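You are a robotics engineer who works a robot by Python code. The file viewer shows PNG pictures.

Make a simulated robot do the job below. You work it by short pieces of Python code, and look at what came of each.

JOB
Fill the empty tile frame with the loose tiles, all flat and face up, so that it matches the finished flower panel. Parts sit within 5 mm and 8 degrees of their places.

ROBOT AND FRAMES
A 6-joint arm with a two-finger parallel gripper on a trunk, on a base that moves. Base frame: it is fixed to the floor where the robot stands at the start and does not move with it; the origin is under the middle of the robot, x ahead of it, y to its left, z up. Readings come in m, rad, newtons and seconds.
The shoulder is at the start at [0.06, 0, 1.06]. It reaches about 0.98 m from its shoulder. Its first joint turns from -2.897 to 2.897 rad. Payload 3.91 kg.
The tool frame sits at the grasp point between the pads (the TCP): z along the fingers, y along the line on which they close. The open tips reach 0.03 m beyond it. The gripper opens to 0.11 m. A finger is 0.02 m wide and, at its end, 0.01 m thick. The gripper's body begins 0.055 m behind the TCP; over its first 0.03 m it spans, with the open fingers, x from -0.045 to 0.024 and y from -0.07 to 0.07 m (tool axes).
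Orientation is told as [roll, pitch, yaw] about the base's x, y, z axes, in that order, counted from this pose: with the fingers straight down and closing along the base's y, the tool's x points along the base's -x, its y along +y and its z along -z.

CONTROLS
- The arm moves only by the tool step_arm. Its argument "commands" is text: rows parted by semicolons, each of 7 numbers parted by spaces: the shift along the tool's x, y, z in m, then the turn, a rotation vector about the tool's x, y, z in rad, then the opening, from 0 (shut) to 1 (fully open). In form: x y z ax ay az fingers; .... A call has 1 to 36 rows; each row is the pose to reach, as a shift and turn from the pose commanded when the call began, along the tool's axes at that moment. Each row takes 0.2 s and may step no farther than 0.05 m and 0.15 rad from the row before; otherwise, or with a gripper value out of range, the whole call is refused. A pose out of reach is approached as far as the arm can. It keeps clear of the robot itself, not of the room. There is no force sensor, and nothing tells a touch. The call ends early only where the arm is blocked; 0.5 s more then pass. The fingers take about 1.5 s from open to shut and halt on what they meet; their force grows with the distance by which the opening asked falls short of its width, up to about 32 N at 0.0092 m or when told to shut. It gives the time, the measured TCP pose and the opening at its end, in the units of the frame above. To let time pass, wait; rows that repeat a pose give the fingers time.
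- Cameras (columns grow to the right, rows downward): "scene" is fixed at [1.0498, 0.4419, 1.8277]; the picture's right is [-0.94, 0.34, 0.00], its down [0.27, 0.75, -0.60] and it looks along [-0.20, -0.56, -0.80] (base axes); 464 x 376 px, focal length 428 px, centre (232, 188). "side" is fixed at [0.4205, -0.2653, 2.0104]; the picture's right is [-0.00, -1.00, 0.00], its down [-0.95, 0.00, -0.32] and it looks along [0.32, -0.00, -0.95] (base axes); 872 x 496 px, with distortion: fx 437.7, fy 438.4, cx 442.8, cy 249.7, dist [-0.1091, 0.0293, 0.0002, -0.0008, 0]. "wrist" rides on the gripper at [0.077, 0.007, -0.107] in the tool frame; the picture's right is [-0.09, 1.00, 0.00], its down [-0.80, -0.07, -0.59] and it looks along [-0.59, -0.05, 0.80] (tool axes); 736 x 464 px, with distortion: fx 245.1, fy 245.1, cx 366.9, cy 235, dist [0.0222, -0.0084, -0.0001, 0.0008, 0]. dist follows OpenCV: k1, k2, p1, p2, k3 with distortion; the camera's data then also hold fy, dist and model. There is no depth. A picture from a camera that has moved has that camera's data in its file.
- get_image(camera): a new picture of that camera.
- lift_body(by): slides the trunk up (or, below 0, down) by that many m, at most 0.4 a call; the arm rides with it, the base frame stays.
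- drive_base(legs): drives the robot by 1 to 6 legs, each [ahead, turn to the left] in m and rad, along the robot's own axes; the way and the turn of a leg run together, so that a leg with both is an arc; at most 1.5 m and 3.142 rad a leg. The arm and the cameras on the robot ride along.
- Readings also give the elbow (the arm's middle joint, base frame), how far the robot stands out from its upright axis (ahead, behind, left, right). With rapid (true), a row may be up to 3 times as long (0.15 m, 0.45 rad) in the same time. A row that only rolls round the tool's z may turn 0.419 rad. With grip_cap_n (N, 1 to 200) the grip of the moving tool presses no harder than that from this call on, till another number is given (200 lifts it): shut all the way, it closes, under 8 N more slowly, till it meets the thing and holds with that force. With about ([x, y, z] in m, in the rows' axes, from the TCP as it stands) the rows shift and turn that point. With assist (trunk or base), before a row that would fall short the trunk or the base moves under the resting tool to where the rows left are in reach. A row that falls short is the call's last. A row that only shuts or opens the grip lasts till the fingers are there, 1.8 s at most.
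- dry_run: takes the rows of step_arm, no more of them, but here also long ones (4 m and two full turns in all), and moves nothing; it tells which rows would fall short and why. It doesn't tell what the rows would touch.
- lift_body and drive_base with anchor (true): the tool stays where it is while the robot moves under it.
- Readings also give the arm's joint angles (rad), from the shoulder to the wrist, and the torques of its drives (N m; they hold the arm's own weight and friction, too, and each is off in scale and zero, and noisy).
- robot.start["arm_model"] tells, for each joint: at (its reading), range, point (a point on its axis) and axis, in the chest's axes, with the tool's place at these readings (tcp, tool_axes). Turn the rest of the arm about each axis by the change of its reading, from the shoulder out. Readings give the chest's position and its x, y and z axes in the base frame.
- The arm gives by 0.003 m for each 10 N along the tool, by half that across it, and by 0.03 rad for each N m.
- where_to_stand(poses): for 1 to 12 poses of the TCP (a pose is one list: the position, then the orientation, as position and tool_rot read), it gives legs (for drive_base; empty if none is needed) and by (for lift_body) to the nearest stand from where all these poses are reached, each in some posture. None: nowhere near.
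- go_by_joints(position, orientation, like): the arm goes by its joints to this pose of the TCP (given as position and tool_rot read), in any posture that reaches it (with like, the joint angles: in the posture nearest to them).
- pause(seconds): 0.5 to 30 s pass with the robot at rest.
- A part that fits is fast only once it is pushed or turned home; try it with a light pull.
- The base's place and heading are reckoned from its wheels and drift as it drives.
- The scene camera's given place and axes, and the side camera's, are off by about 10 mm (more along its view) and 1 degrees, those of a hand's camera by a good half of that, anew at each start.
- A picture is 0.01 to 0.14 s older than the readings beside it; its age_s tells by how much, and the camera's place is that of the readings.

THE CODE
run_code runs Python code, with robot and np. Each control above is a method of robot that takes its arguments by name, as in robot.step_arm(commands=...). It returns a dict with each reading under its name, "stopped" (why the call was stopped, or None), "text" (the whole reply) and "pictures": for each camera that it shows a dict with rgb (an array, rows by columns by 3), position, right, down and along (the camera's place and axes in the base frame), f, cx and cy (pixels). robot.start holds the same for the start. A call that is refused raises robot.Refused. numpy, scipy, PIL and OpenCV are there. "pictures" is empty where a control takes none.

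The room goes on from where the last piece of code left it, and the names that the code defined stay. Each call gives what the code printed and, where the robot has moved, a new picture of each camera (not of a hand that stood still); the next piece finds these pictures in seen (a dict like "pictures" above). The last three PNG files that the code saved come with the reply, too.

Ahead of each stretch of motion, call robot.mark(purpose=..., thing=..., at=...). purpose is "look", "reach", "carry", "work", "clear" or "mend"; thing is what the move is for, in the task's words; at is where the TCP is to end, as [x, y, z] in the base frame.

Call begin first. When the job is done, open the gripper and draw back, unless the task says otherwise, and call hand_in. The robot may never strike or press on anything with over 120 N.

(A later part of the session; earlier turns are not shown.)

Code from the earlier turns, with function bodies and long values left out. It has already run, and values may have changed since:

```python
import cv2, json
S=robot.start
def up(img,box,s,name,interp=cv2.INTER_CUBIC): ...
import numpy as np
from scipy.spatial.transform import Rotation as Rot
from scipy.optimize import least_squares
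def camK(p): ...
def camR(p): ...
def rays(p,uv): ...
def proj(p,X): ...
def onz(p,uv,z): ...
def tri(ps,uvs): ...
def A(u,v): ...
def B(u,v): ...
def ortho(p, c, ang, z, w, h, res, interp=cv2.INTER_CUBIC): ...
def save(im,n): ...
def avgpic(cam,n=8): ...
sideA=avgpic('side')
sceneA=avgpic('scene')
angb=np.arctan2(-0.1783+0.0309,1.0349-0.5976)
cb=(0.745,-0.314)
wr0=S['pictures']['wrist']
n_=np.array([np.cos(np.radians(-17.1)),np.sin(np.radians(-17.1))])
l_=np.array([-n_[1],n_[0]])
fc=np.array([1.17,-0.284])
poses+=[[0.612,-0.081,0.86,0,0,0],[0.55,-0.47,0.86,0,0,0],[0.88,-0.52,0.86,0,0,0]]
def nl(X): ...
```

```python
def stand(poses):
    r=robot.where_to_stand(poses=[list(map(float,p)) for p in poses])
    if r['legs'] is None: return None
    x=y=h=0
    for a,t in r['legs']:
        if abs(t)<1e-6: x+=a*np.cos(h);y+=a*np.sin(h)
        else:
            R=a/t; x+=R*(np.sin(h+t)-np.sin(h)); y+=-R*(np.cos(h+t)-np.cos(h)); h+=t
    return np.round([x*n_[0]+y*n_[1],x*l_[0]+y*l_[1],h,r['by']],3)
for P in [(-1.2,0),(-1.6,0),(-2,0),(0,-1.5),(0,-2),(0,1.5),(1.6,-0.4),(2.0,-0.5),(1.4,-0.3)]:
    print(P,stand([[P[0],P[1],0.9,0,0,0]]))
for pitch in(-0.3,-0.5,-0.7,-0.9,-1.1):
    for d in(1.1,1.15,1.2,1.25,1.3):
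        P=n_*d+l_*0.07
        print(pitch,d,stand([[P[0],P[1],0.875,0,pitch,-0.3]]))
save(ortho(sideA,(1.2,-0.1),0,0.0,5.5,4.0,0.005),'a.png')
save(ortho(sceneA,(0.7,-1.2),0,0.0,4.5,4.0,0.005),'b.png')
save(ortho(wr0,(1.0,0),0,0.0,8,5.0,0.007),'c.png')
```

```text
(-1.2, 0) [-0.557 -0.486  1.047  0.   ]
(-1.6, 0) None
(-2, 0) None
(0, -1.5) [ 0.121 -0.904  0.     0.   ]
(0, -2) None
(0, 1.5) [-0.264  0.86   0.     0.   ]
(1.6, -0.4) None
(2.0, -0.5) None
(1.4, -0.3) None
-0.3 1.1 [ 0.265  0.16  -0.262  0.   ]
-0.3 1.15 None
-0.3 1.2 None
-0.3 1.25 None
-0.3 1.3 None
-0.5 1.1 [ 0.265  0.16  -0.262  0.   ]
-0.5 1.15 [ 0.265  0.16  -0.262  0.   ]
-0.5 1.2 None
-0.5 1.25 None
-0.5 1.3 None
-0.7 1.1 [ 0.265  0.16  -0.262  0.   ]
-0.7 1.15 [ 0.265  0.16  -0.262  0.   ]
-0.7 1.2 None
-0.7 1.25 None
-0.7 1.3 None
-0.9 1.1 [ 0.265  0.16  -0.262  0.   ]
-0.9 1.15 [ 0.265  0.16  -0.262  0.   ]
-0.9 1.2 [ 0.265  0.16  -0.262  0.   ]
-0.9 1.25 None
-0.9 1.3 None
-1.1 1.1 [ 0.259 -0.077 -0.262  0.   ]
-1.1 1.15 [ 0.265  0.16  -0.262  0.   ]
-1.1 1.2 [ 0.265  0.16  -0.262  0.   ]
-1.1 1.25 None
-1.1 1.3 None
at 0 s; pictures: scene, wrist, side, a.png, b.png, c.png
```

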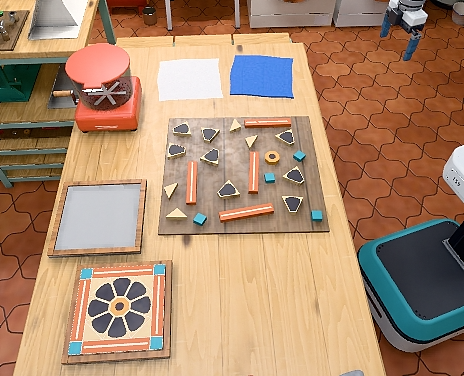

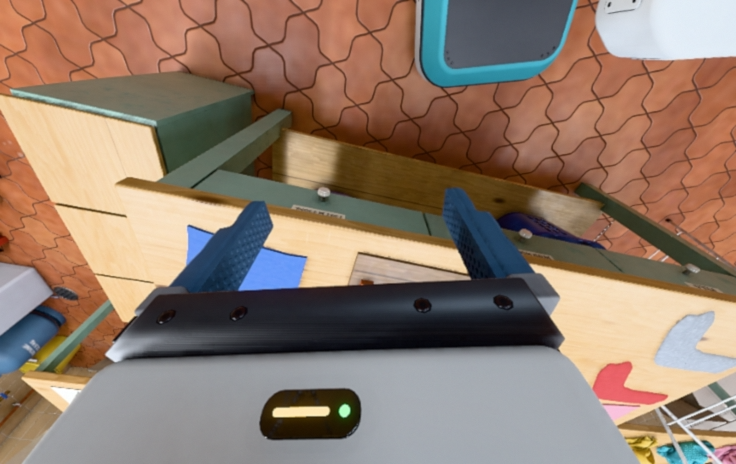

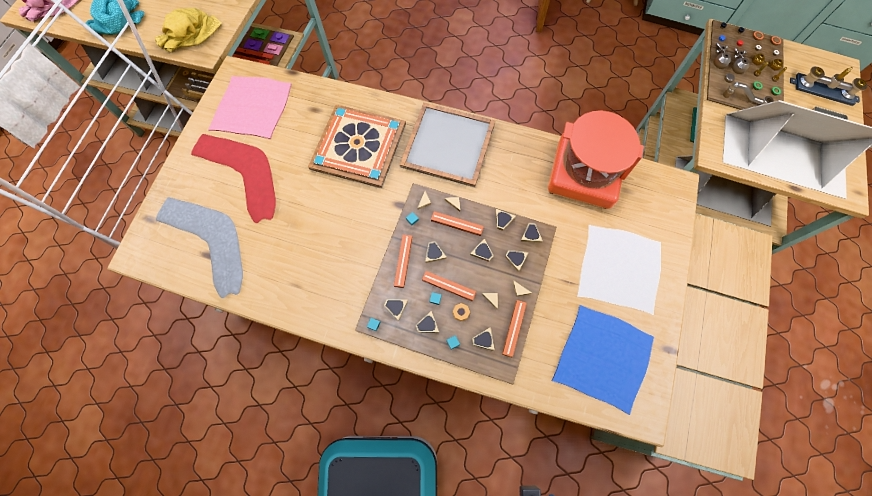

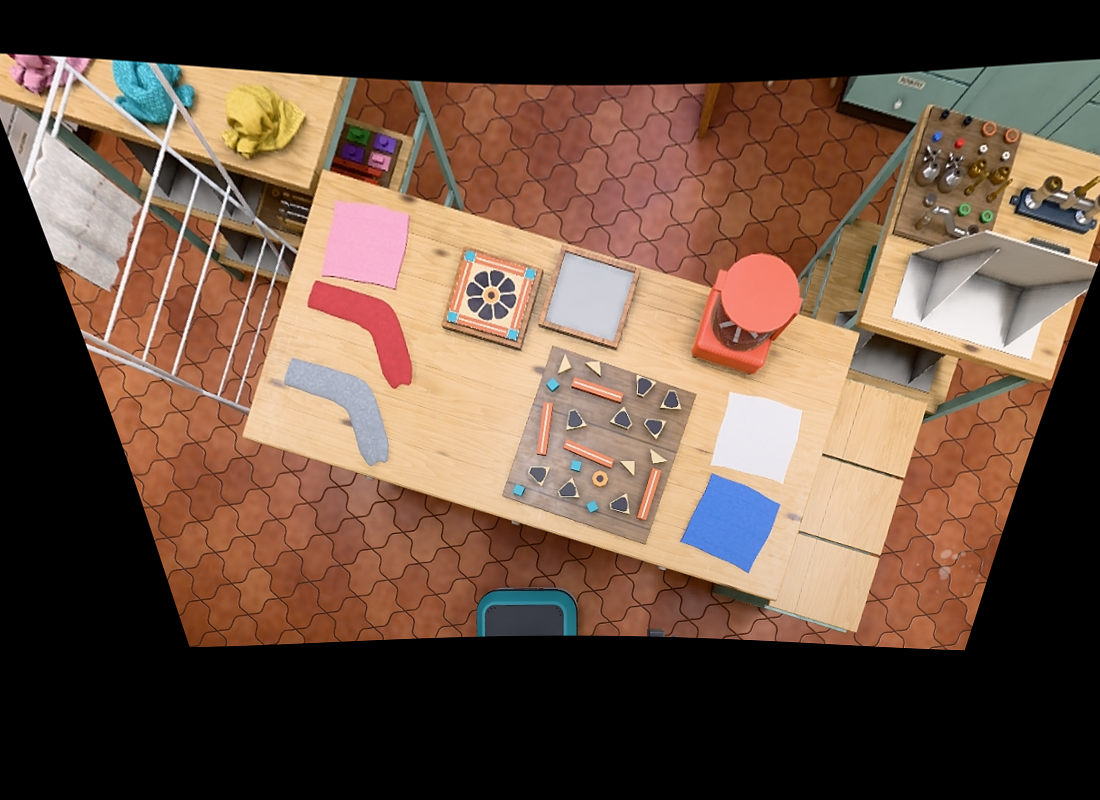

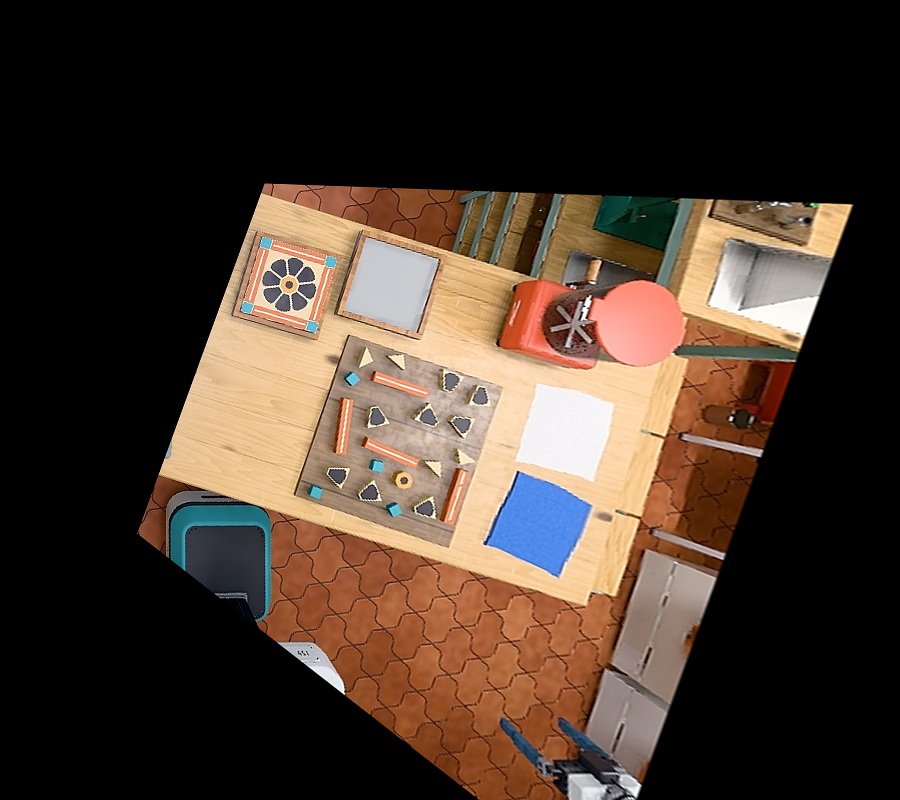

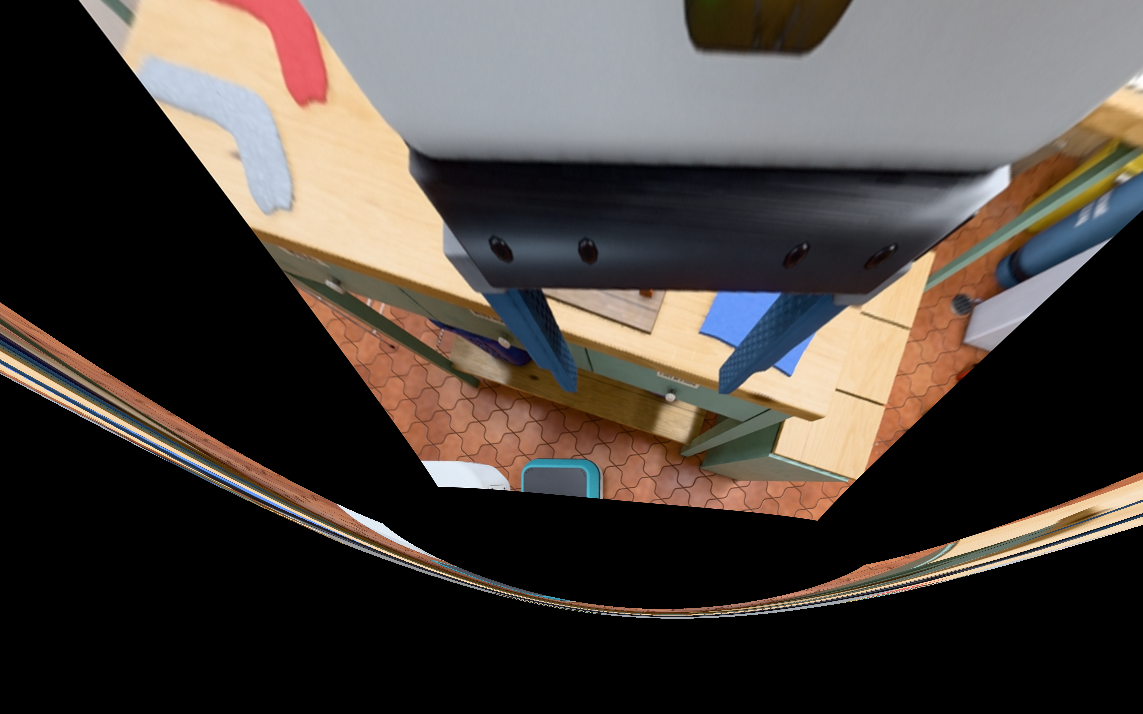

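```python
import time
R0=np.array([[-1,0,0],[0,1,0],[0,0,-1.]])
def rpy2R(rpy): return Rot.from_euler('xyz',rpy).as_matrix()@R0
def R2rpy(R): return Rot.from_matrix(R@R0.T).as_euler('xyz')
cmdP=np.array(S['position']); cmdR=rpy2R([0,0,0])
def rowto(P,R,g,P0=None,Rr=None):
    P0=cmdP if P0 is None else P0; Rr=cmdR if Rr is None else Rr
    d=Rr.T@(np.array(P)-P0); w=Rot.from_matrix(Rr.T@R).as_rotvec()
    return ' '.join('%.5f'%x for x in [*d,*w,g])
for d in (0.70,0.73,0.75,0.76,0.77,0.78):
    r=robot.dry_run(commands=rowto([0.45,-0.2,1.0],cmdR,1)+';'+rowto([0.06+d,0,0.87],cmdR,1)); print(d,r['text'])
for d in (0.2,0.24,0.27,0.3,0.33):
    r=robot.dry_run(commands=rowto([0.45,-0.2,1.0],cmdR,1)+';'+rowto([0.06+d,0,0.87],cmdR,1)); print(d,r['text'])
```

```text
0.7 every row is in reach
0.73 every row is in reach
0.75 every row is in reach
0.76 every row is in reach
0.77 every row is in reach
0.78 would fall short: row 2 (row 2: the arm is stretched; short by 0.01 m and 0.0 rad; no clear posture reaches the last pose from here; it does with the base 0.1 m ahead and 0.0 to the left; it does with the tool turned by [0.367, -0.367, 0.0] rad about the base axes; with assist the robot looks for a place from which the rows are in reach)
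0.2 would fall short: row 2 (row 2: joint 3 at its end (1 is at the shoulder); short by 0.12 m and 0.0 rad; no clear posture reaches the last pose from here; it does with the base -0.1 m ahead and 0.0 to the left; it does with the tool turned by [0.0, 0.524, 0.0] rad about the base axes; with assist the robot looks for a place from which the rows are in reach)
0.24 would fall short: row 2 (row 2: joint 3 at its end (1 is at the shoulder); short by 0.08 m and 0.0 rad; the last pose is in reach with the trunk moved by -0.2 m; with assist the robot looks for a place from which the rows are in reach)
0.27 would fall short: row 2 (row 2: joint 3 at its end (1 is at the shoulder); short by 0.042 m and 0.0 rad; the last pose is in reach with the trunk moved by -0.1 m; with assist the robot looks for a place from which the rows are in reach)
0.3 every row is in reach
0.33 every row is in reach
at 0 s; pictures: scene, wrist, side
```

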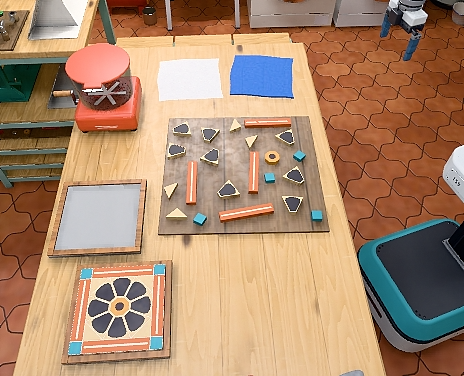

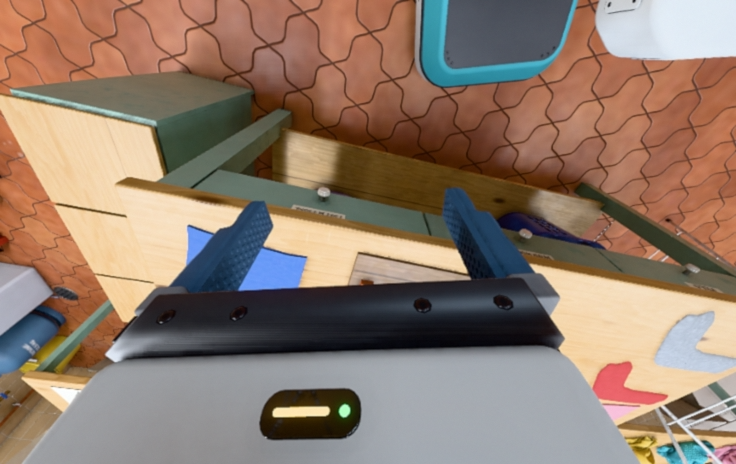

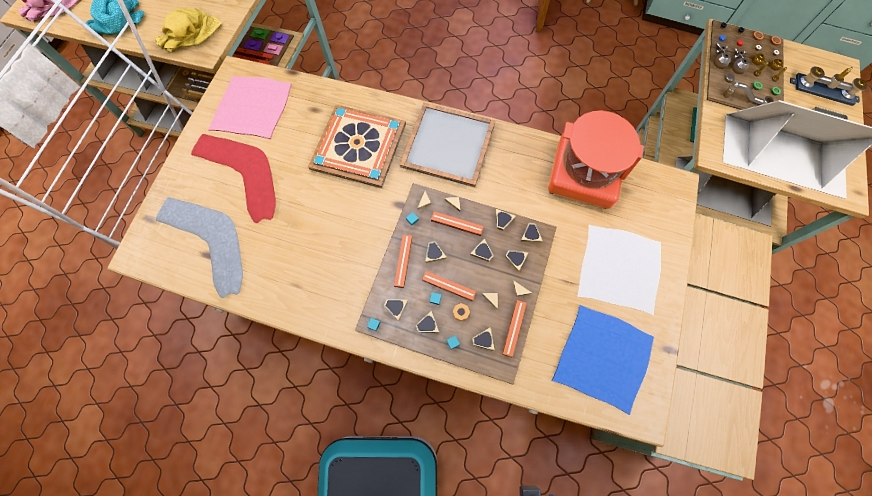

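```python
LOG=[]   # wrist pictures with readings
def T2B(n,l): return n*n_+l*l_
state=dict(S)
def drive(legs,purpose,thing):
    global cmdP,cmdR,state
    x,y,h=state['robot x, y, heading']; x0,y0,h0=x,y,h
    for a,t in legs:
        if abs(t)<1e-6: x+=a*np.cos(h);y+=a*np.sin(h)
        else:
            R=a/t; x+=R*(np.sin(h+t)-np.sin(h)); y+=-R*(np.cos(h+t)-np.cos(h)); h+=t
    def mv(P,x,y,h):
        Q=Rot.from_euler('z',h-h0).as_matrix(); return Q@(P-np.array([x0,y0,0]))+np.array([x,y,0]),Q
    robot.mark(purpose=purpose,thing=thing,at=[float(v) for v in mv(cmdP,x,y,h)[0]])
    r=robot.drive_base(legs=[[float(a),float(t)] for a,t in legs])
    state=r
    cmdP,Q=mv(cmdP,*r['robot x, y, heading']); cmdR=Q@cmdR
    print(r['text']); print('cmd',cmdP,R2rpy(cmdR))
    return r
r=drive([[0.24,-0.30]],'reach','loose tiles at the front of the board')
```

```text
clock: 2.7
position: [0.3324, -0.4844, 1.1029]
tool_rot: [-0.001, 0.001, -0.297]
width: 0.1099
joint angles: [1.204, 0.147, 0.0, 1.918, 0.0, 1.077, -1.204]
joint torques: [0.98, -11.92, 0.81, -7.52, -0.09, -0.21, 0.06]
elbow: [0.3077, -0.1424, 1.4487]
trunk travel left (down, up): [-0.485, 0.125]
robot x, y, heading: [0.2437, -0.0248, -0.299]
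stands out: [0.268, 0.26, 0.263, 0.48]
chest position: [0.244, -0.0297, 1.0594]
chest axes: [[0.9565, -0.2918, -0.0002], [0.2918, 0.9565, 0.0], [0.0002, -0.0001, 1.0]]
cmd [ 0.33   -0.4827  1.1024] [ 0.   0.  -0.3]
at 3 s; pictures: scene, wrist, side
```

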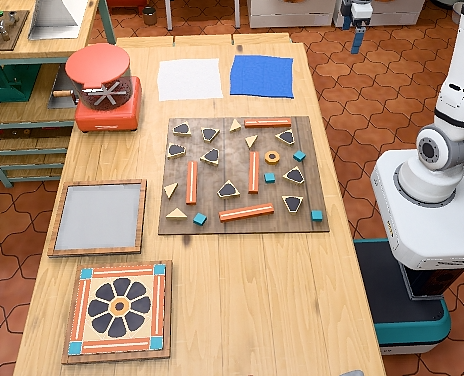

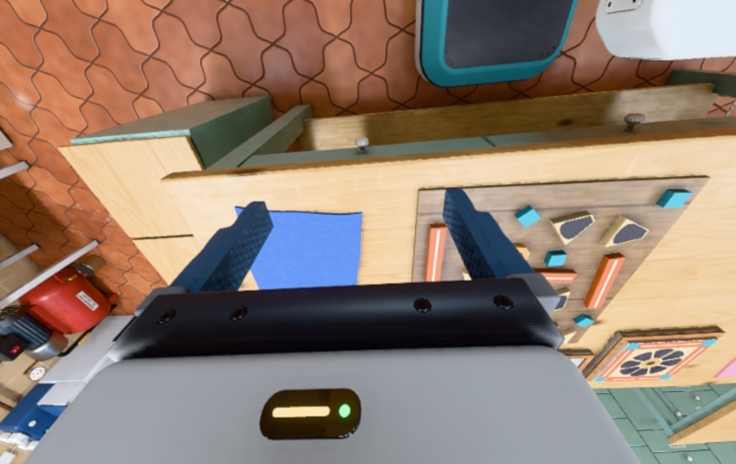

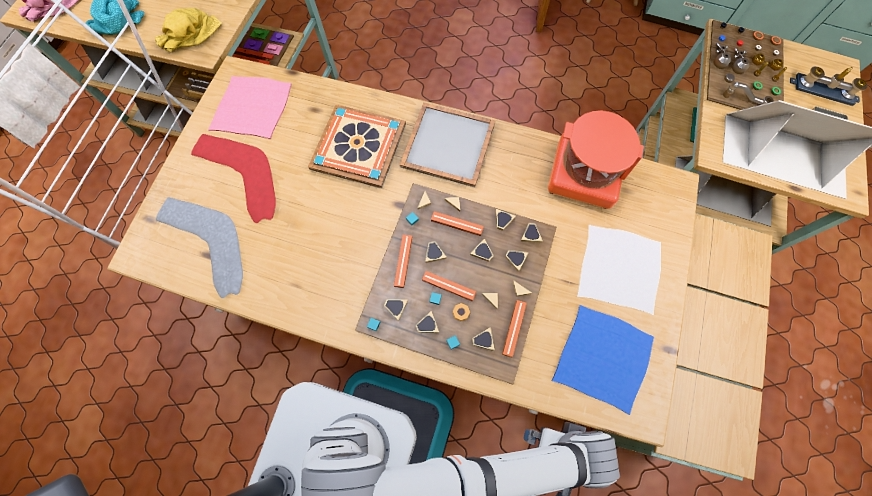

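```python
cmdP=np.array(state['position']); cmdR=rpy2R([0,0,-0.298])
wr1=seen['wrist']
LOG.append(dict(pic=wr0,P=np.array(S['position']),R=rpy2R(S['tool_rot']),w=S['width'],tag='start'))
LOG.append(dict(pic=wr1,P=np.array(state['position']),R=rpy2R(state['tool_rot']),w=state['width'],tag='stand1'))
up(wr1['rgb'],(260,20,736,200),3,'a.png')
up(wr1['rgb'],(200,170,560,310),4,'b.png')
for L in LOG:
    p=L['pic']; print(L['R'].T@(p['position']-L['P']), L['R'].T@camR(p))
```

```text
[ 0.0781  0.0055 -0.106 ] [[-0.0883 -0.8004 -0.5929]
 [ 0.9961 -0.0707 -0.0528]
 [ 0.0003 -0.5952  0.8036]]
[ 0.0771  0.0079 -0.1057] [[-0.0859 -0.8013 -0.5921]
 [ 0.9963 -0.0691 -0.051 ]
 [-0.0001 -0.5943  0.8042]]
at 3 s; pictures: a.png, b.png
```

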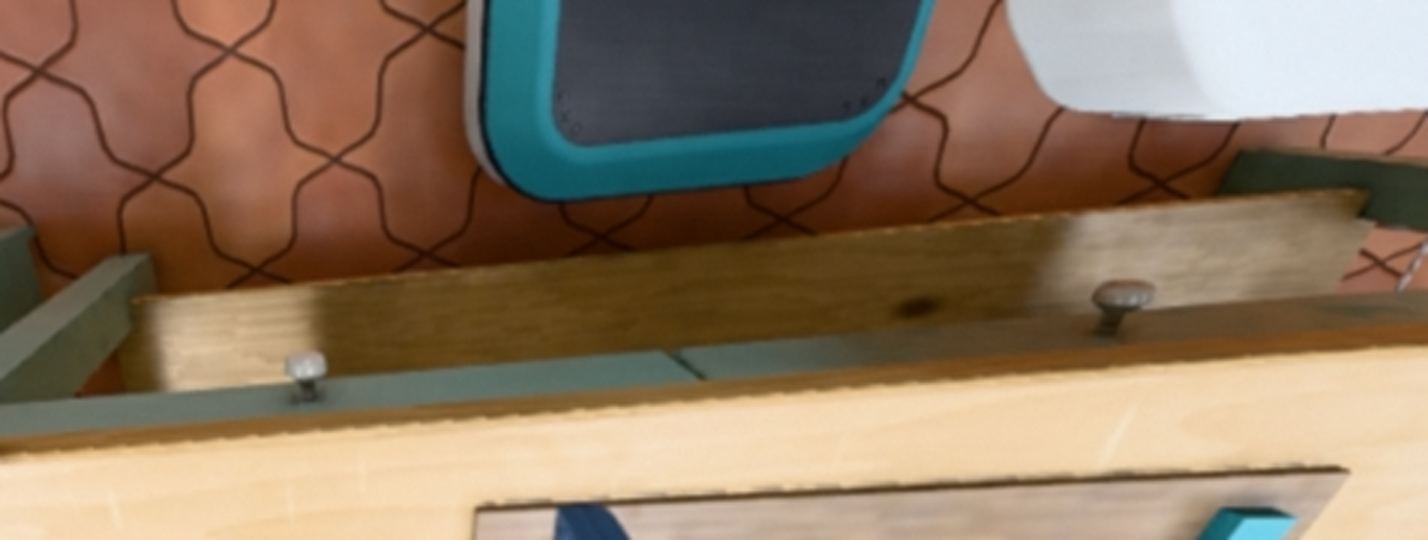

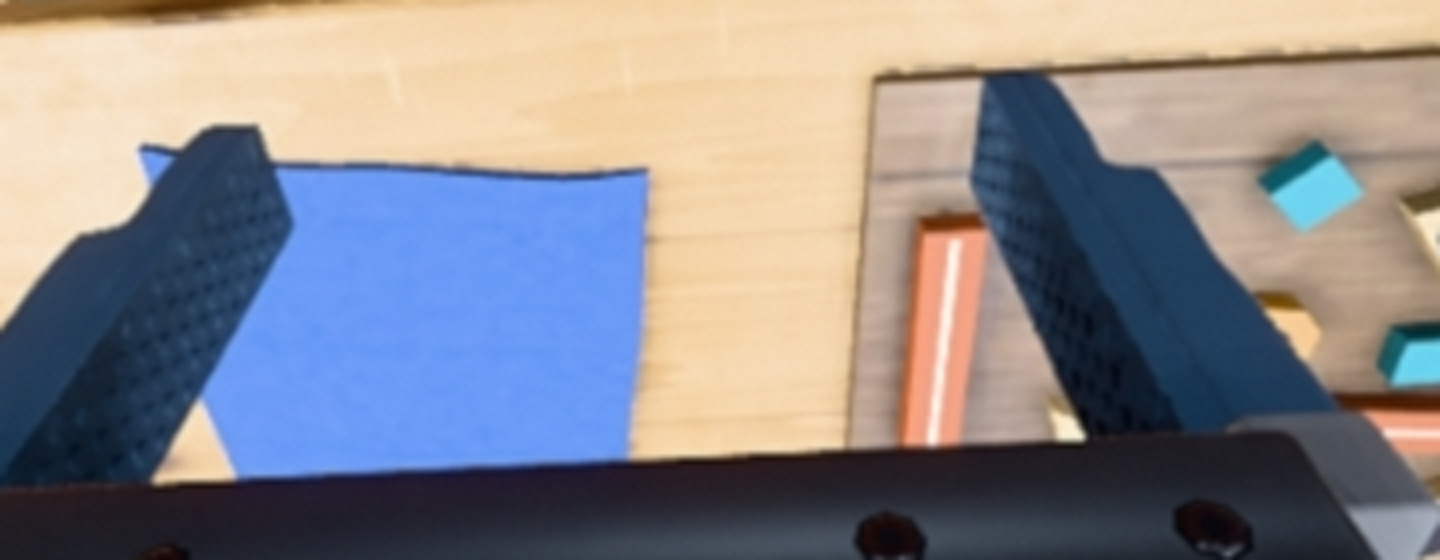

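```python
def toolcam(t,Rc):
    return dict(position=np.array(t),right=Rc[:,0],down=Rc[:,1],along=Rc[:,2],f=wr0['f'],fy=wr0['fy'],cx=wr0['cx'],cy=wr0['cy'],dist=wr0['dist'])
Rc0=Rot.from_matrix(np.array([L['R'].T@camR(L['pic']) for L in LOG])).mean().as_matrix(); t0=np.array([0.077,0.007,-0.107])
tc=toolcam(t0,Rc0)
tips=np.array([[0.01,-0.055,0.03],[-0.01,-0.055,0.03],[0.01,0.055,0.03],[-0.01,0.055,0.03]])
obs=np.array([(264.1,201.1),(272.9,225.1),(445.6,188.6),(442.6,214.1)])
print(proj(tc,tips)); print(onz(tc,obs,0.03))
def Aa(u,v): return (260+(u+.5)/3-.5,20+(v+.5)/3-.5)
for z in (0.1,0.15,0.2,0.25):
    print(z,'shelf',nl(onz(wr1,[Aa(135,298),Aa(650,250),Aa(1360,190)],z)).ravel(),'base',nl(onz(wr1,[Aa(560,200),Aa(790,180)],z)).ravel())
print('shelf tri',nl(tri([wr0,wr1],[(567/2,258/2),Aa(135,298)])[0]),nl(tri([wr0,wr1],[(997/2,400/2),Aa(915,305)])[0]))
print('leg',nl(tri([wr0,wr1],[(583/2,223/2),Aa(150,255)])[0]))
print('board corner',tri([wr0,wr1],[(717/2,507/2),(200+876/4,170+78/4)]))
print(nl([[*state['chest position']]]))
```

```text
[[277.146  197.2737]
 [286.2574 223.8676]
 [456.5982 182.8983]
 [452.5244 211.5672]]
[[ 0.0081 -0.064   0.03  ]
 [-0.0102 -0.0642  0.03  ]
 [ 0.0068  0.0489  0.03  ]
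 [-0.0114  0.0488  0.03  ]]
0.1 shelf [ 0.5801 -0.6347  0.1     0.5817  0.063   0.1     0.5881  0.9528  0.1   ] base [ 0.5134 -0.0623  0.1     0.5178  0.2239  0.1   ]
0.15 shelf [ 0.5712 -0.6221  0.15    0.5727  0.044   0.15    0.5789  0.8938  0.15  ] base [ 0.5075 -0.0756  0.15    0.5118  0.1977  0.15  ]
0.2 shelf [ 0.5623 -0.6096  0.2     0.5638  0.0251  0.2     0.5696  0.8347  0.2   ] base [ 0.5016 -0.0889  0.2     0.5057  0.1714  0.2   ]
0.25 shelf [ 0.5534 -0.5971  0.25    0.5548  0.0061  0.25    0.5604  0.7756  0.25  ] base [ 0.4957 -0.1022  0.25    0.4996  0.1452  0.25  ]
shelf tri [[ 0.5792 -0.6352  0.1043]] [[0.6493 0.3457 0.2241]]
leg [[ 0.5621 -0.6608 -0.1476]]
board corner (array([ 0.4571, -0.4456,  0.8397]), [np.float64(0.003834169939008218), np.float64(0.0038341699390081765)])
[[0.2419 0.0434 1.0594]]
at 3 s; pictures: none, as the robot has not moved
```

```python
def O2B(u,v):
    a=-(v-624.5)*0.0004;b=-(u-599.5)*0.0004
    return np.array([cb[0]+a*np.cos(angb)-b*np.sin(angb),cb[1]+a*np.sin(angb)+b*np.cos(angb)])
def ang2(d): return float(np.arctan2(d[1],d[0]))
# tile frame: x = grip axis (petal: tip->base, triangle: hypotenuse->apex, strip: across)
TL={}
for k,(h1,h2,ap) in dict(t1=((158,90),(152,243),(228,170)),t2=((312,103),(452,162),(408,62)),t3=((958,542),(1102,588),(1008,637)),t4=((778,697),(908,766),(880,660))).items():
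    m=(O2B(*h1)+O2B(*h2))/2;a=O2B(*ap);d=O2B(*h1)-O2B(*h2);nn=np.array([-d[1],d[0]]);nn*=np.sign(nn@(a-m));TL[k]=dict(type='tri',x=np.r_[(m+a)/2,ang2(nn)])
for k,(b1,b2,p1,p2) in dict(pA=((693,65),(848,68),(790,200),(745,198)),pB=((930,240),(1078,200),(995,85),(948,97)),pC=((618,455),(682,312),(778,415),(760,460)),pD=((1005,315),(975,462),(857,385),(866,343)),pE=((340,605),(468,528),(352,443),(311,467)),pF=((317,900),(303,1050),(172,988),(175,945)),pG=((490,920),(585,1037),(452,1082),(422,1045)),pH=((897,900),(968,1035),(825,1048),(805,1008))).items():
    m=(O2B(*b1)+O2B(*b2))/2;a=(O2B(*p1)+O2B(*p2))/2;TL[k]=dict(type='pet',x=np.r_[(m+a)/2,ang2(m-a)])
for k,(c,a) in dict(q1=((141,325),-33),q2=((488,827),3),q3=((152,1127),-2),q4=((694,1071),45)).items():
    TL[k]=dict(type='sq',x=np.r_[O2B(*c),angb+np.radians(a)])
for k,(a,b) in dict(s1=((272,260),(650,258)),s2=((155,458),(225,830)),s3=((362,703),(738,731)),s4=((1050,667),(1057,1045))).items():
    TL[k]=dict(type='str',x=np.r_[(O2B(*a)+O2B(*b))/2,ang2(O2B(*a)-O2B(*b))+np.pi/2])
TL['oc']=dict(type='oct',x=np.r_[O2B(684,860),angb+np.radians(14)])
for k,t in TL.items(): print(k,t['x'][:2],round(np.degrees(t['x'][2]),1),nl([[*t['x'][:2],0]])[0,:2])
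import copy
TL0=copy.deepcopy(TL)
def yawR(y,pitch=0,roll=0): return Rot.from_euler('z',y).as_matrix()@rpy2R([roll,pitch,0])
cmdG=1.0
def plan(wps,smooth=2,wmax=0.145):
    # wps: (P,R,g,v) ; v = largest step per row on the way to that point
    pts=[np.r_[np.zeros(6),cmdG]];T=[0.]
    for P,R,g,v in wps:
        q=np.r_[cmdR.T@(np.array(P)-cmdP),Rot.from_matrix(cmdR.T@R).as_rotvec(),g]
        d=q-pts[-1]; T.append(T[-1]+max(np.linalg.norm(d[:3])/v,np.linalg.norm(d[3:6])/wmax,1e-3)); pts.append(q)
    pts=np.array(pts);T=np.array(T);N=max(1,int(np.ceil(T[-1]-1e-6)))
    ts=np.linspace(0,T[-1],N+1); Q=np.stack([np.interp(ts,T,pts[:,i]) for i in range(7)],1)
    for i in range(smooth):
        Q=np.vstack([Q[:1],(Q[1:]+Q[:-1])/2,Q[-1:]])
    return Q[1:]
def fmt(Q): return ';'.join(' '.join('%.5f'%x for x in q) for q in Q)
def run(Q,tag='',dry=True,quiet=False,**kw):
    global cmdP,cmdR,cmdG,state
    Q=np.array(Q); Q[:,6]=np.clip(Q[:,6],0,1)
    if dry:
        d=robot.dry_run(commands=fmt(Q))
        if 'every row is in reach' not in d['text']: print('DRY:',d['text']); raise RuntimeError('not in reach')
    r=robot.step_arm(commands=fmt(Q),**kw); state=r
    q=Q[-1]; cmdP=cmdP+cmdR@q[:3]; cmdR=cmdR@Rot.from_rotvec(q[3:6]).as_matrix(); cmdG=q[6]
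    e=np.array(r['position'])-cmdP; er=Rot.from_matrix(rpy2R(r['tool_rot'])@cmdR.T).as_rotvec()
    print(tag,'rows',len(Q),'t',r['clock'],'pos',np.array(r['position']),'err mm',np.round(e*1000,1),'rot err',np.round(er,3),'w',r['width'],'stopped',r['stopped'])
    if not quiet: print('   joints',r['joint angles'],'trunk',r['trunk travel left (down, up)'])
    if r['stopped']: print(r['text']); raise RuntimeError('stopped')
    return r
def snap(tag,n=4):
    p=avgpic('wrist',n)
    L=dict(pic=p,P=np.array(state['position']),R=rpy2R(state['tool_rot']),w=state['width'],tag=tag,cP=cmdP.copy(),cR=cmdR.copy(),q=state['joint angles'],chest=state['chest position'])
    LOG.append(L); return L
def mark(p,t,at): robot.mark(purpose=p,thing=t,at=[float(v) for v in at])
def wrap(a,per=2*np.pi): return (a+per/2)%per-per/2
x=TL['pH']['x']; yaw=wrap(x[2]-np.pi/2,np.pi); print(yaw)
mark('reach','petal tile',[x[0],x[1],0.868])
r=run(plan([([x[0],x[1],0.97],yawR(yaw),0.68,0.045),([x[0],x[1],0.94],yawR(yaw),0.68,0.03)]),'hoverH')
print(r.keys(), r['pictures'].keys())
L=snap('hoverH'); up(L['pic']['rgb'],(100,0,700,300),2,'a.png')
```

```text
t1 [ 0.9701 -0.2176] -110.9 [0.9912 0.0772]
t2 [ 0.971  -0.3038] -41.5 [ 1.0174 -0.0049]
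t3 [ 0.7003 -0.476 ] 143.7 [ 0.8093 -0.249 ]
t4 [ 0.6845 -0.4042] -46.6 [ 0.7731 -0.1851]
pA [ 0.9097 -0.4411] -19.9 [ 0.9992 -0.1541]
pB [ 0.8732 -0.5211] 175.5 [ 0.9878 -0.2413]
pC [ 0.8121 -0.383 ] 47.0 [ 0.8888 -0.1273]
pD [ 0.7974 -0.4694] -119.4 [ 0.9002 -0.2142]
pE [ 0.8177 -0.2407] -165.6 [0.8523 0.0104]
pF [ 0.6595 -0.1342] -112.2 [0.6698 0.0657]
pG [ 0.609  -0.2208] -68.4 [ 0.647  -0.0319]
pH [ 0.5685 -0.3703] -81.4 [ 0.6522 -0.1867]
q1 [ 0.9171 -0.1785] -51.6 [0.929  0.0991]
q2 [ 0.6825 -0.2459] -15.6 [ 0.7246 -0.0343]
q3 [ 0.6117 -0.0802] -20.6 [0.6082 0.1032]
q4 [ 0.5637 -0.2928] 26.4 [ 0.6249 -0.1141]
s1 [ 0.9012 -0.3082] 161.7 [ 0.952  -0.0296]
s2 [ 0.7899 -0.1563] 82.0 [0.801  0.0829]
s3 [ 0.7163 -0.2834] 157.1 [ 0.7679 -0.0603]
s4 [ 0.5992 -0.4565] 72.4 [ 0.707  -0.2601]
oc [ 0.6449 -0.3159] -4.6 [ 0.7093 -0.1123]
0.15038307076259372
hoverH rows 10 t 5.3 pos [ 0.5685 -0.3691  0.941 ] err mm [0.  1.2 1. ] rot err [-0.005  0.001  0.003] w 0.0749 stopped None
   joints [0.583, 0.346, 0.0, 2.169, -0.007, 0.623, -1.025] trunk [-0.485, 0.125]
dict_keys(['stopped', 'text', 'clock', 'position', 'tool_rot', 'width', 'joint angles', 'joint torques', 'elbow', "joints allow a turn about the tool's z of", 'trunk travel left (down, up)', 'robot x, y, heading', 'stands out', 'chest position', 'chest axes', 'pictures']) dict_keys([])
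at 5 s; pictures: scene, wrist, side, a.png
```

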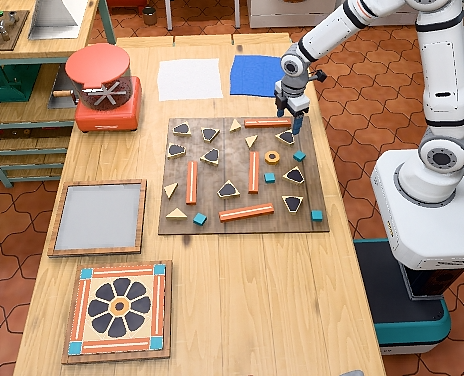

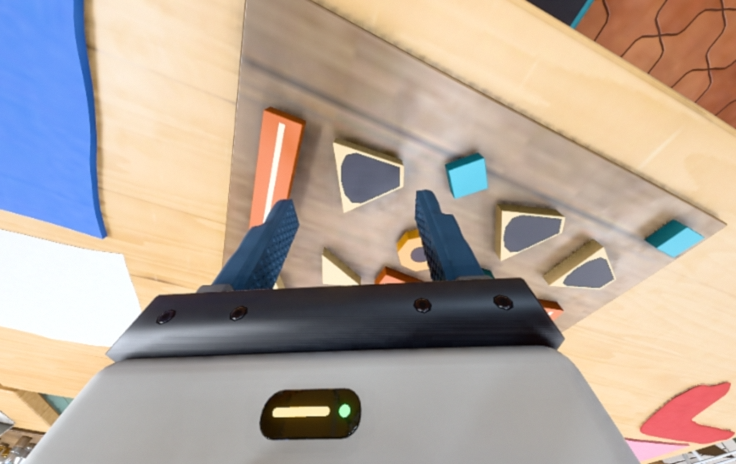

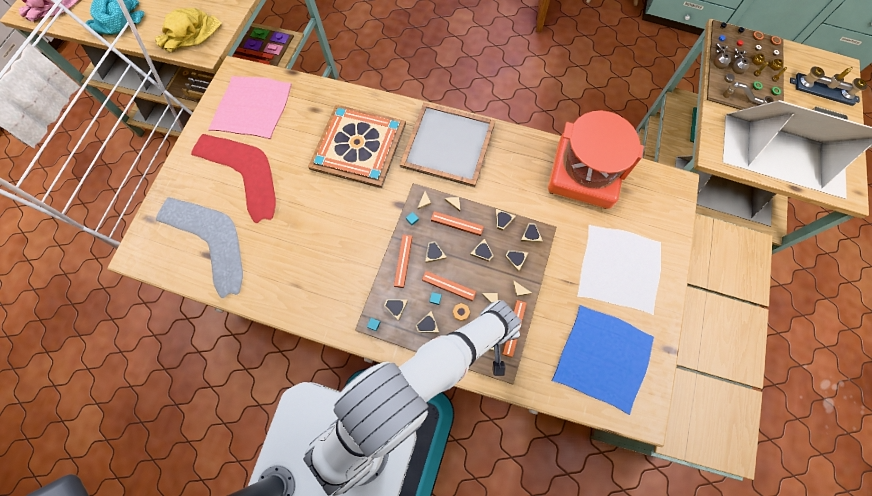

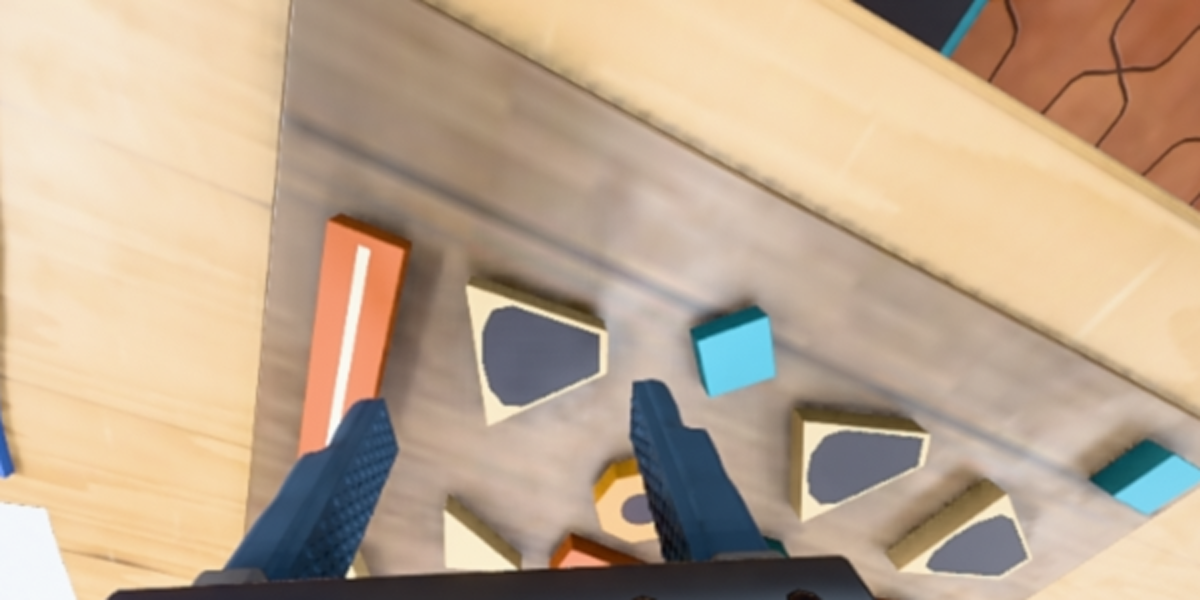

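```python
from scipy.ndimage import map_coordinates, gaussian_filter1d
DIM=dict(a=0.0285,L=0.151,th=0.061,tl=0.0305,pb=0.061,pt=0.0185,pl=0.052,oa=0.0225,h=0.016)
def poly(tp,D=None):
    D=D or DIM
    if tp=='sq': a=D['a']/2; return np.array([[a,-a],[a,a],[-a,a],[-a,-a]])
    if tp=='str': a=D['a']/2;b=D['L']/2; return np.array([[a,-b],[a,b],[-a,b],[-a,-b]])
    if tp=='tri': a=D['tl']/2;b=D['th']/2; return np.array([[a,0],[-a,b],[-a,-b]])
    if tp=='pet': a=D['pl']/2; return np.array([[a,-D['pb']/2],[a,D['pb']/2],[-a,D['pt']/2],[-a,-D['pt']/2]])
    if tp=='oct': r=D['oa']/np.cos(np.pi/8); t=np.arange(8)*np.pi/4-np.pi/8; return r*np.c_[np.cos(t),np.sin(t)]
def place2(pts,x):
    c,s=np.cos(x[2]),np.sin(x[2]); return pts@np.array([[c,s],[-s,c]])+x[:2]
def z3(p2,z): return np.c_[p2,np.full(len(p2),z)]
HE=dict(t=t0.copy(),R=Rc0.copy())
def camof(P,R,he=None):
    he=he or HE
    return toolcam(P+R@he['t'],R@he['R'])
# rough calibration from hand-picked points
def C2(u,v): return (100+(u+.5)/2-.5,(v+.5)/2-.5)
L2=LOG[2]
feat={'H1':C2(467,283),'H2':C2(488,426),'s4a':C2(327,219),'s4b':C2(407,248),'q4a':C2(694,343),'q4b':C2(768,317),'q4c':C2(776,377),'q4d':C2(711,397),'G1':C2(803,420),'G2':C2(801,522),'G3':C2(931,433)}
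tipobs=[(0.1099,obs),(0.0749,np.array([C2(383,399),C2(398,449),C2(634,381),C2(630,437)]))]
def f(p):
    tcam=toolcam(t0+p[:3],Rot.from_rotvec(p[3:6]).as_matrix()@Rc0); r=[]
    for w,o in tipobs:
        X=np.array([[p[6],-w/2,0.03],[-p[6],-w/2,0.03],[p[6],w/2,0.03],[-p[6],w/2,0.03]])
        r+=list((proj(tcam,X)-o).ravel()/0.4)
    return np.r_[r,p[:3]/0.006,p[3:6]/0.01]
s=least_squares(f,np.r_[np.zeros(6),0.009]); print(s.x,np.round(s.fun,1))
HE=dict(t=t0+s.x[:3],R=Rot.from_rotvec(s.x[3:6]).as_matrix()@Rc0)
c=camof(L2['P'],L2['R'])
for z in(0.84,0.847,0.854):
    X=onz(c,list(feat.values()),z); print(z,X[0],X[1],np.linalg.norm(X[0]-X[1]),np.linalg.norm(X[0]-X[9]),np.linalg.norm(X[2]-X[3]))
print(place2(poly('pet'),TL['pH']['x']),place2(poly('pet'),TL['pG']['x']))
def draw(pic,cam,polys,box=(100,0,700,300),s=2,col=(0,255,0)):
    x0,y0,x1,y1=box
    im=cv2.resize(pic['rgb'][y0:y1,x0:x1],None,fx=s,fy=s,interpolation=cv2.INTER_CUBIC)
    for X in polys:
        X=np.vstack([X,X[:1]]); D=np.vstack([np.linspace(X[i],X[i+1],8) for i in range(len(X)-1)])
        if np.min((D-cam['position'])@cam['along'])<0.03: continue
        uv=(proj(cam,D)-[x0,y0]+.5)*s-.5
        if np.abs(uv).max()>5000: continue
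        cv2.polylines(im,[np.round(uv*16).astype(np.int32)],False,col,1,cv2.LINE_AA,4)
    return im
save(draw(L2['pic'],c,[z3(place2(poly(t['type']),t['x']),0.847) for t in TL.values()]),'a.png')
up(L2['pic']['rgb'],(220,170,500,300),5,'b.png')
```

```text
[-0.0006  0.0071  0.0042  0.0039  0.0013 -0.0098  0.0092] [-1.3 -0.3 -0.3  1.6  1.1 -0.2  0.2  2.3  1.5 -0.4  1.  -0.4 -2.   1.   0.  -3.6 -0.1  1.2  0.7  0.4  0.1 -1. ]
0.84 [ 0.5495 -0.391   0.84  ] [ 0.6158 -0.3812  0.84  ] 0.06703999698152834 0.2160418582652423 0.030047656910344264
0.847 [ 0.5475 -0.3901  0.847 ] [ 0.6115 -0.3807  0.847 ] 0.06473794526401482 0.2086233088430021 0.029015865989817022
0.854 [ 0.5455 -0.3893  0.854 ] [ 0.6072 -0.3802  0.854 ] 0.06243589354650141 0.20120475942076188 0.027984075069289807
[[ 0.5422 -0.4005]
 [ 0.6025 -0.3914]
 [ 0.5737 -0.3432]
 [ 0.5554 -0.3459]] [[ 0.5903 -0.2562]
 [ 0.647  -0.2337]
 [ 0.6081 -0.1932]
 [ 0.5909 -0.2   ]]
at 5 s; pictures: a.png, b.png
```

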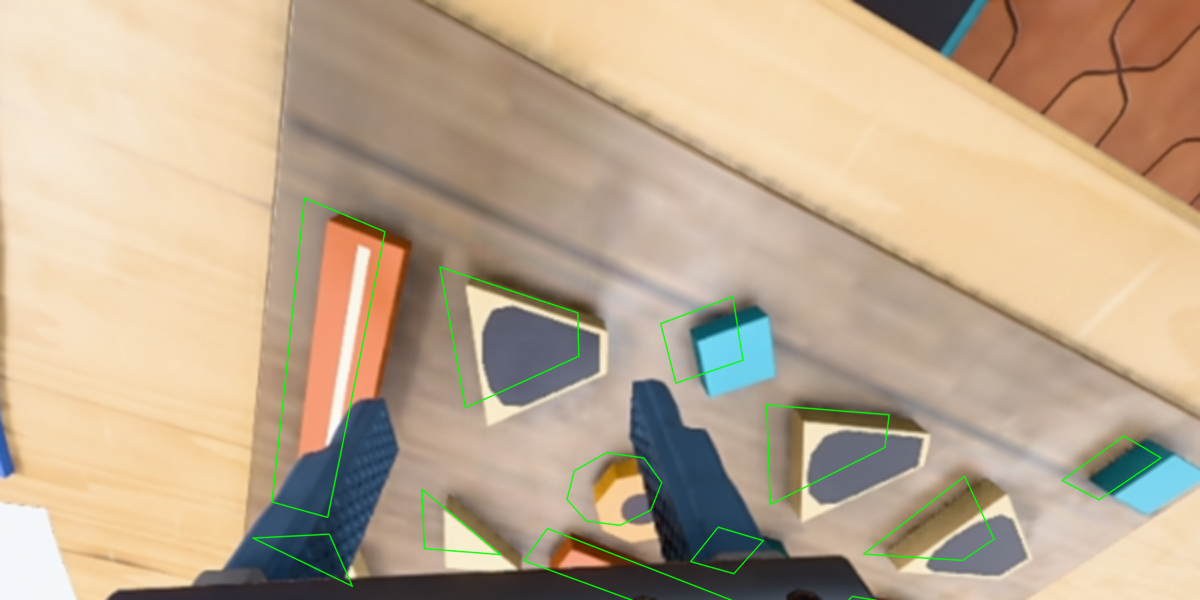

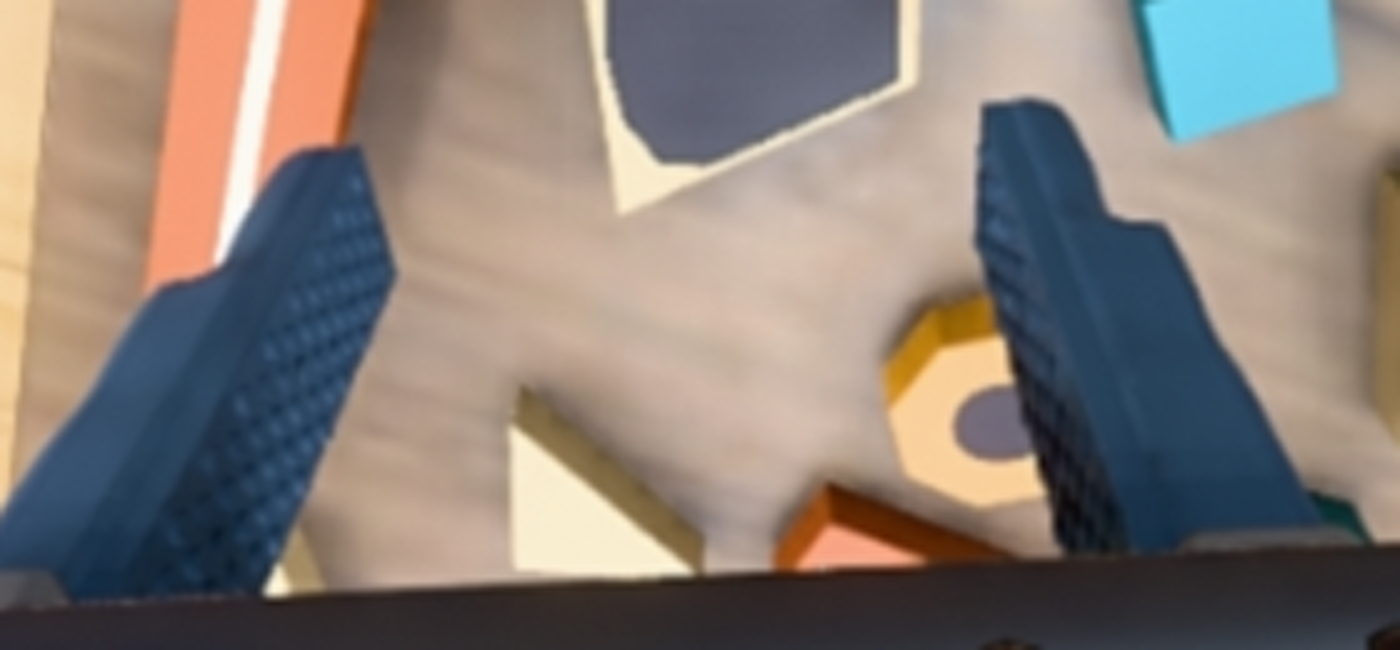

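```python
def samp(img,uv):
    sh=uv.shape[:-1]; u=uv[...,0].ravel();v=uv[...,1].ravel()
    return np.stack([map_coordinates(img[...,c],[v,u],order=1,mode='nearest') for c in range(img.shape[2])],-1).reshape(*sh,-1)
def normrays(cam,uv):
    K,d=camK(cam)
    n=cv2.undistortPointsIter(np.array(uv,float).reshape(-1,1,2),K,d,None,None,(3,50,1e-10)).reshape(-1,2)
    return np.c_[n,np.ones(len(n))]
def gripmask(w,dil=3):
    m=np.zeros((464,736),np.uint8)
    cv2.fillPoly(m,[np.array([(0,464),(100,362),(130,308),(155,291),(540,272),(562,292),(566,345),(640,464)])],1)
    tc=toolcam(HE['t'],HE['R'])
    for sg in(-1,1):
        for (za,zb,ta,tb,ha,hb) in((0.03,0.0,0.008,0.012,0.0097,0.0107),(0.001,-0.06,0.019,0.022,0.0107,0.012),(-0.04,-0.06,0.03,0.03,0.014,0.014)):
            X=[[sx*hh,sg*(w/2+t),z] for z,tt,hh in((za,ta,ha),(zb,tb,hb)) for sx in(-1,1) for t in(0,tt)]
            cv2.fillConvexPoly(m,cv2.convexHull(np.round(proj(tc,X)).astype(np.int32)),1)
    return cv2.dilate(m,np.ones((2*dil+1,2*dil+1),np.uint8))
def findedge(img,mask,cam,A,B,Cin,ref,Rr,margin=0.0018,thr=9,sign=1,minpts=4):
    # edge A-B, Cin a point on the side that has colour ref; returns two image points, count, rms
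    Ln=np.linalg.norm(B-A); ends=proj(cam,[A,B]); Lp=np.linalg.norm(ends[0]-ends[1])
    if min((A-cam['position'])@cam['along'],(B-cam['position'])@cam['along'])<0.03 or Lp<5 or Lp>1500: return None
    n=int(np.clip(Lp/1.5,4,60)); mg=max(margin/Ln,1.5/Lp); s=np.linspace(mg,1-mg,n)
    X=A+np.outer(s,B-A); uv=proj(cam,X); t=proj(cam,X+(B-A)*1e-3)-uv; t/=np.linalg.norm(t,axis=1,keepdims=True)
    nr=np.c_[-t[:,1],t[:,0]]; m=(A+B)/2; ci=proj(cam,[m+(Cin-m)*0.05])[0]-proj(cam,[m])[0]
    if nr[n//2]@ci>0: nr=-nr
    H,W=img.shape[:2]; ok=(uv[:,0]>Rr+3)&(uv[:,0]<W-Rr-4)&(uv[:,1]>Rr+3)&(uv[:,1]<H-Rr-4)
    if mask is not None: ok&=mask[np.clip(uv[:,1].round().astype(int),0,H-1),np.clip(uv[:,0].round().astype(int),0,W-1)]==0
    if ok.sum()<minpts: return None
    uv=uv[ok];nr=nr[ok];t=t[ok];s=s[ok]
    o=np.arange(-Rr-2,Rr+2.01,0.25)
    C=np.mean([samp(img,uv[:,None]+nr[:,None]*o[None,:,None]+t[:,None]*k) for k in(-0.6,0,0.6)],0)
    if ref is None:
        g=np.linalg.norm(gaussian_filter1d(C,2.4,axis=1,order=1),axis=2)*4
    else:
        d=np.linalg.norm(C-ref,axis=2); g=gaussian_filter1d(d,2.4,axis=1,order=1)*4*sign
    g[:,np.abs(o)>Rr]=-1
    # best straight line through the profiles
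    sc=(s-s.mean())/max(np.ptp(s)/2,1e-6); best=(-1,0,0); gg=np.sqrt(np.maximum(g,0))
    for sl in np.arange(-min(Rr,2.5),min(Rr,2.5)+.01,0.25):
        idx=np.clip(np.arange(len(o))[None]+np.round(sc*sl*4).astype(int)[:,None],0,len(o)-1)
        tot=np.take_along_axis(gg,idx,1).sum(0)*np.exp(-0.5*(o/(1.5*Rr))**2)*np.exp(-0.5*(sl/(2*Rr))**2); j=tot.argmax()
        if tot[j]>best[0]: best=(tot[j],o[j],sl)
    pred=best[1]+best[2]*sc; g2=np.where(np.abs(o[None]-pred[:,None])<=0.8,g,-1); j=np.clip(g2.argmax(1),1,len(o)-2); i=np.arange(len(j))
    a,b,c=g[i,j-1],g[i,j],g[i,j+1]; ok=(b>thr)&(b>=a)&(b>=c)&(a>0)&(c>0)
    if ok.sum()<max(minpts,0.35*len(ok)): return None
    off=o[j]+0.25*0.5*(a-c)/np.minimum(a-2*b+c,-1e-9)
    pts=(uv+nr*off[:,None])[ok]; q=normrays(cam,pts)[:,:2]*cam['f']; keep=np.ones(len(q),bool)
    for it in range(3):
        mu=q[keep].mean(0); dr=np.linalg.svd(q[keep]-mu)[2][0]; e=(q-mu)@np.array([-dr[1],dr[0]])
        keep=np.abs(e)<max(0.3,2.5*np.std(e[keep]))
    tt=(q[keep]-mu)@dr; sd=np.std(tt)
    if keep.sum()<minpts: return None
    two=np.c_[(mu+np.outer([-sd,sd],dr))/cam['f'],[1,1]]
    return dict(r=two,n=int(keep.sum()),rms=float(np.std(e[keep])),pts=pts[keep],g=float(np.median(b[ok])))
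def toppts(tp):
    P=poly(tp)
    if tp=='pet': return np.array([P[0]+[-0.003,0.0045],P[1]+[-0.003,-0.0045],P[0]+[-0.0045,0.005],P[1]+[-0.0045,-0.005]])
    if tp=='str': return np.array([[sx*0.008,y] for sx in(-1,1) for y in np.linspace(-0.06,0.06,7)])
    if tp=='oct': return P*0.7
    return np.vstack([P*0.4+P.mean(0)*0.6,P.mean(0)])
def lineres(cam_p,cam_R,A,B,r,f):
    a=(A-cam_p)@cam_R;b=(B-cam_p)@cam_R;n=np.cross(a,b); return f*(r@n)/np.hypot(n[0],n[1])
def tiletop(img,mask,cam,X):
    uv=proj(cam,X);H,W=img.shape[:2]; ok=(uv[:,0]>1)&(uv[:,0]<W-2)&(uv[:,1]>1)&(uv[:,1]<H-2)&((X-cam['position'])@cam['along']>0.03)
    if mask is not None: ok&=mask[np.clip(uv[:,1].round().astype(int),0,H-1),np.clip(uv[:,0].round().astype(int),0,W-1)]==0
    if not ok.any(): return None
    c=samp(img,uv[ok]); b=c.sum(1); return np.median(c[b>=np.median(b)-1e-6],0)
def fingeredges(L):
    img=L['pic']['rgb'].astype(float); tc=toolcam(HE['t'],HE['R']); w=L['w']; out=[]
    for sg in(-1,1):
        ref=samp(img,proj(tc,[[0.0,sg*w/2,0.025]]))[0]
        for k,(A,B,C) in enumerate(fingerlines(w,sg,FP)):
            e=findedge(img,None,tc,A,B,C,ref,2.5,margin=0.0012,thr=14,minpts=3)
            if e: out.append((sg,k,e))
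    return out
FP=np.array([0.0093,0.0098,0.0])
def fingerlines(w,sg,FP):
    y=sg*(w/2+FP[2]); h=FP[0]
    return [(np.array([h,y,0.03]),np.array([-h,y,0.03]),np.array([0,y,0.02])),(np.array([h,y,0.03]),np.array([h,y+sg*0.006,0.03]),np.array([h,y+sg*0.003,0.02])),(np.array([-h,y,0.03]),np.array([-FP[1],y,0.0]),np.array([0,y,0.015]))]
for L in LOG:
    fe=fingeredges(L); tc=toolcam(HE['t'],HE['R'])
    print(L['tag'],[(sg,k,e['n'],round(e['rms'],2),np.round(lineres(HE['t'],HE['R'],*fingerlines(L['w'],sg,FP)[k][:2],e['r'],245.1),2)) for sg,k,e in fe])
m=gripmask(L2['w']); im=L2['pic']['rgb'].copy(); im[m>0]=im[m>0]//2+np.array([100,0,0],np.uint8); up(im,(100,150,600,330),2,'a.png')
```

```text
start [(-1, 0, 17, 0.06, array([-0.56, -0.34])), (-1, 1, 6, 0.04, array([0.61, 0.99])), (-1, 2, 22, 0.09, array([-0.16,  0.14])), (1, 0, 18, 0.08, array([1.14, 1.28])), (1, 1, 6, 0.03, array([-0.33, -0.57])), (1, 2, 12, 0.13, array([0.83, 1.08]))]
stand1 [(-1, 0, 16, 0.09, array([-0.47, -0.42])), (-1, 1, 6, 0.01, array([0.24, 0.51])), (-1, 2, 23, 0.06, array([-0.24,  0.16])), (1, 0, 18, 0.07, array([0.77, 0.73])), (1, 1, 6, 0.02, array([-1.58, -1.4 ])), (1, 2, 20, 0.08, array([0.81, 1.01]))]
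hoverH [(-1, 0, 17, 0.06, array([0.05, 0.14])), (-1, 1, 6, 0.07, array([0.38, 0.62])), (-1, 2, 22, 0.09, array([0.23, 0.64])), (1, 0, 17, 0.12, array([0.48, 0.34])), (1, 1, 6, 0.07, array([-0.31, -0.51])), (1, 2, 21, 0.26, array([0.7, 0.7]))]
at 5 s; pictures: a.png
```

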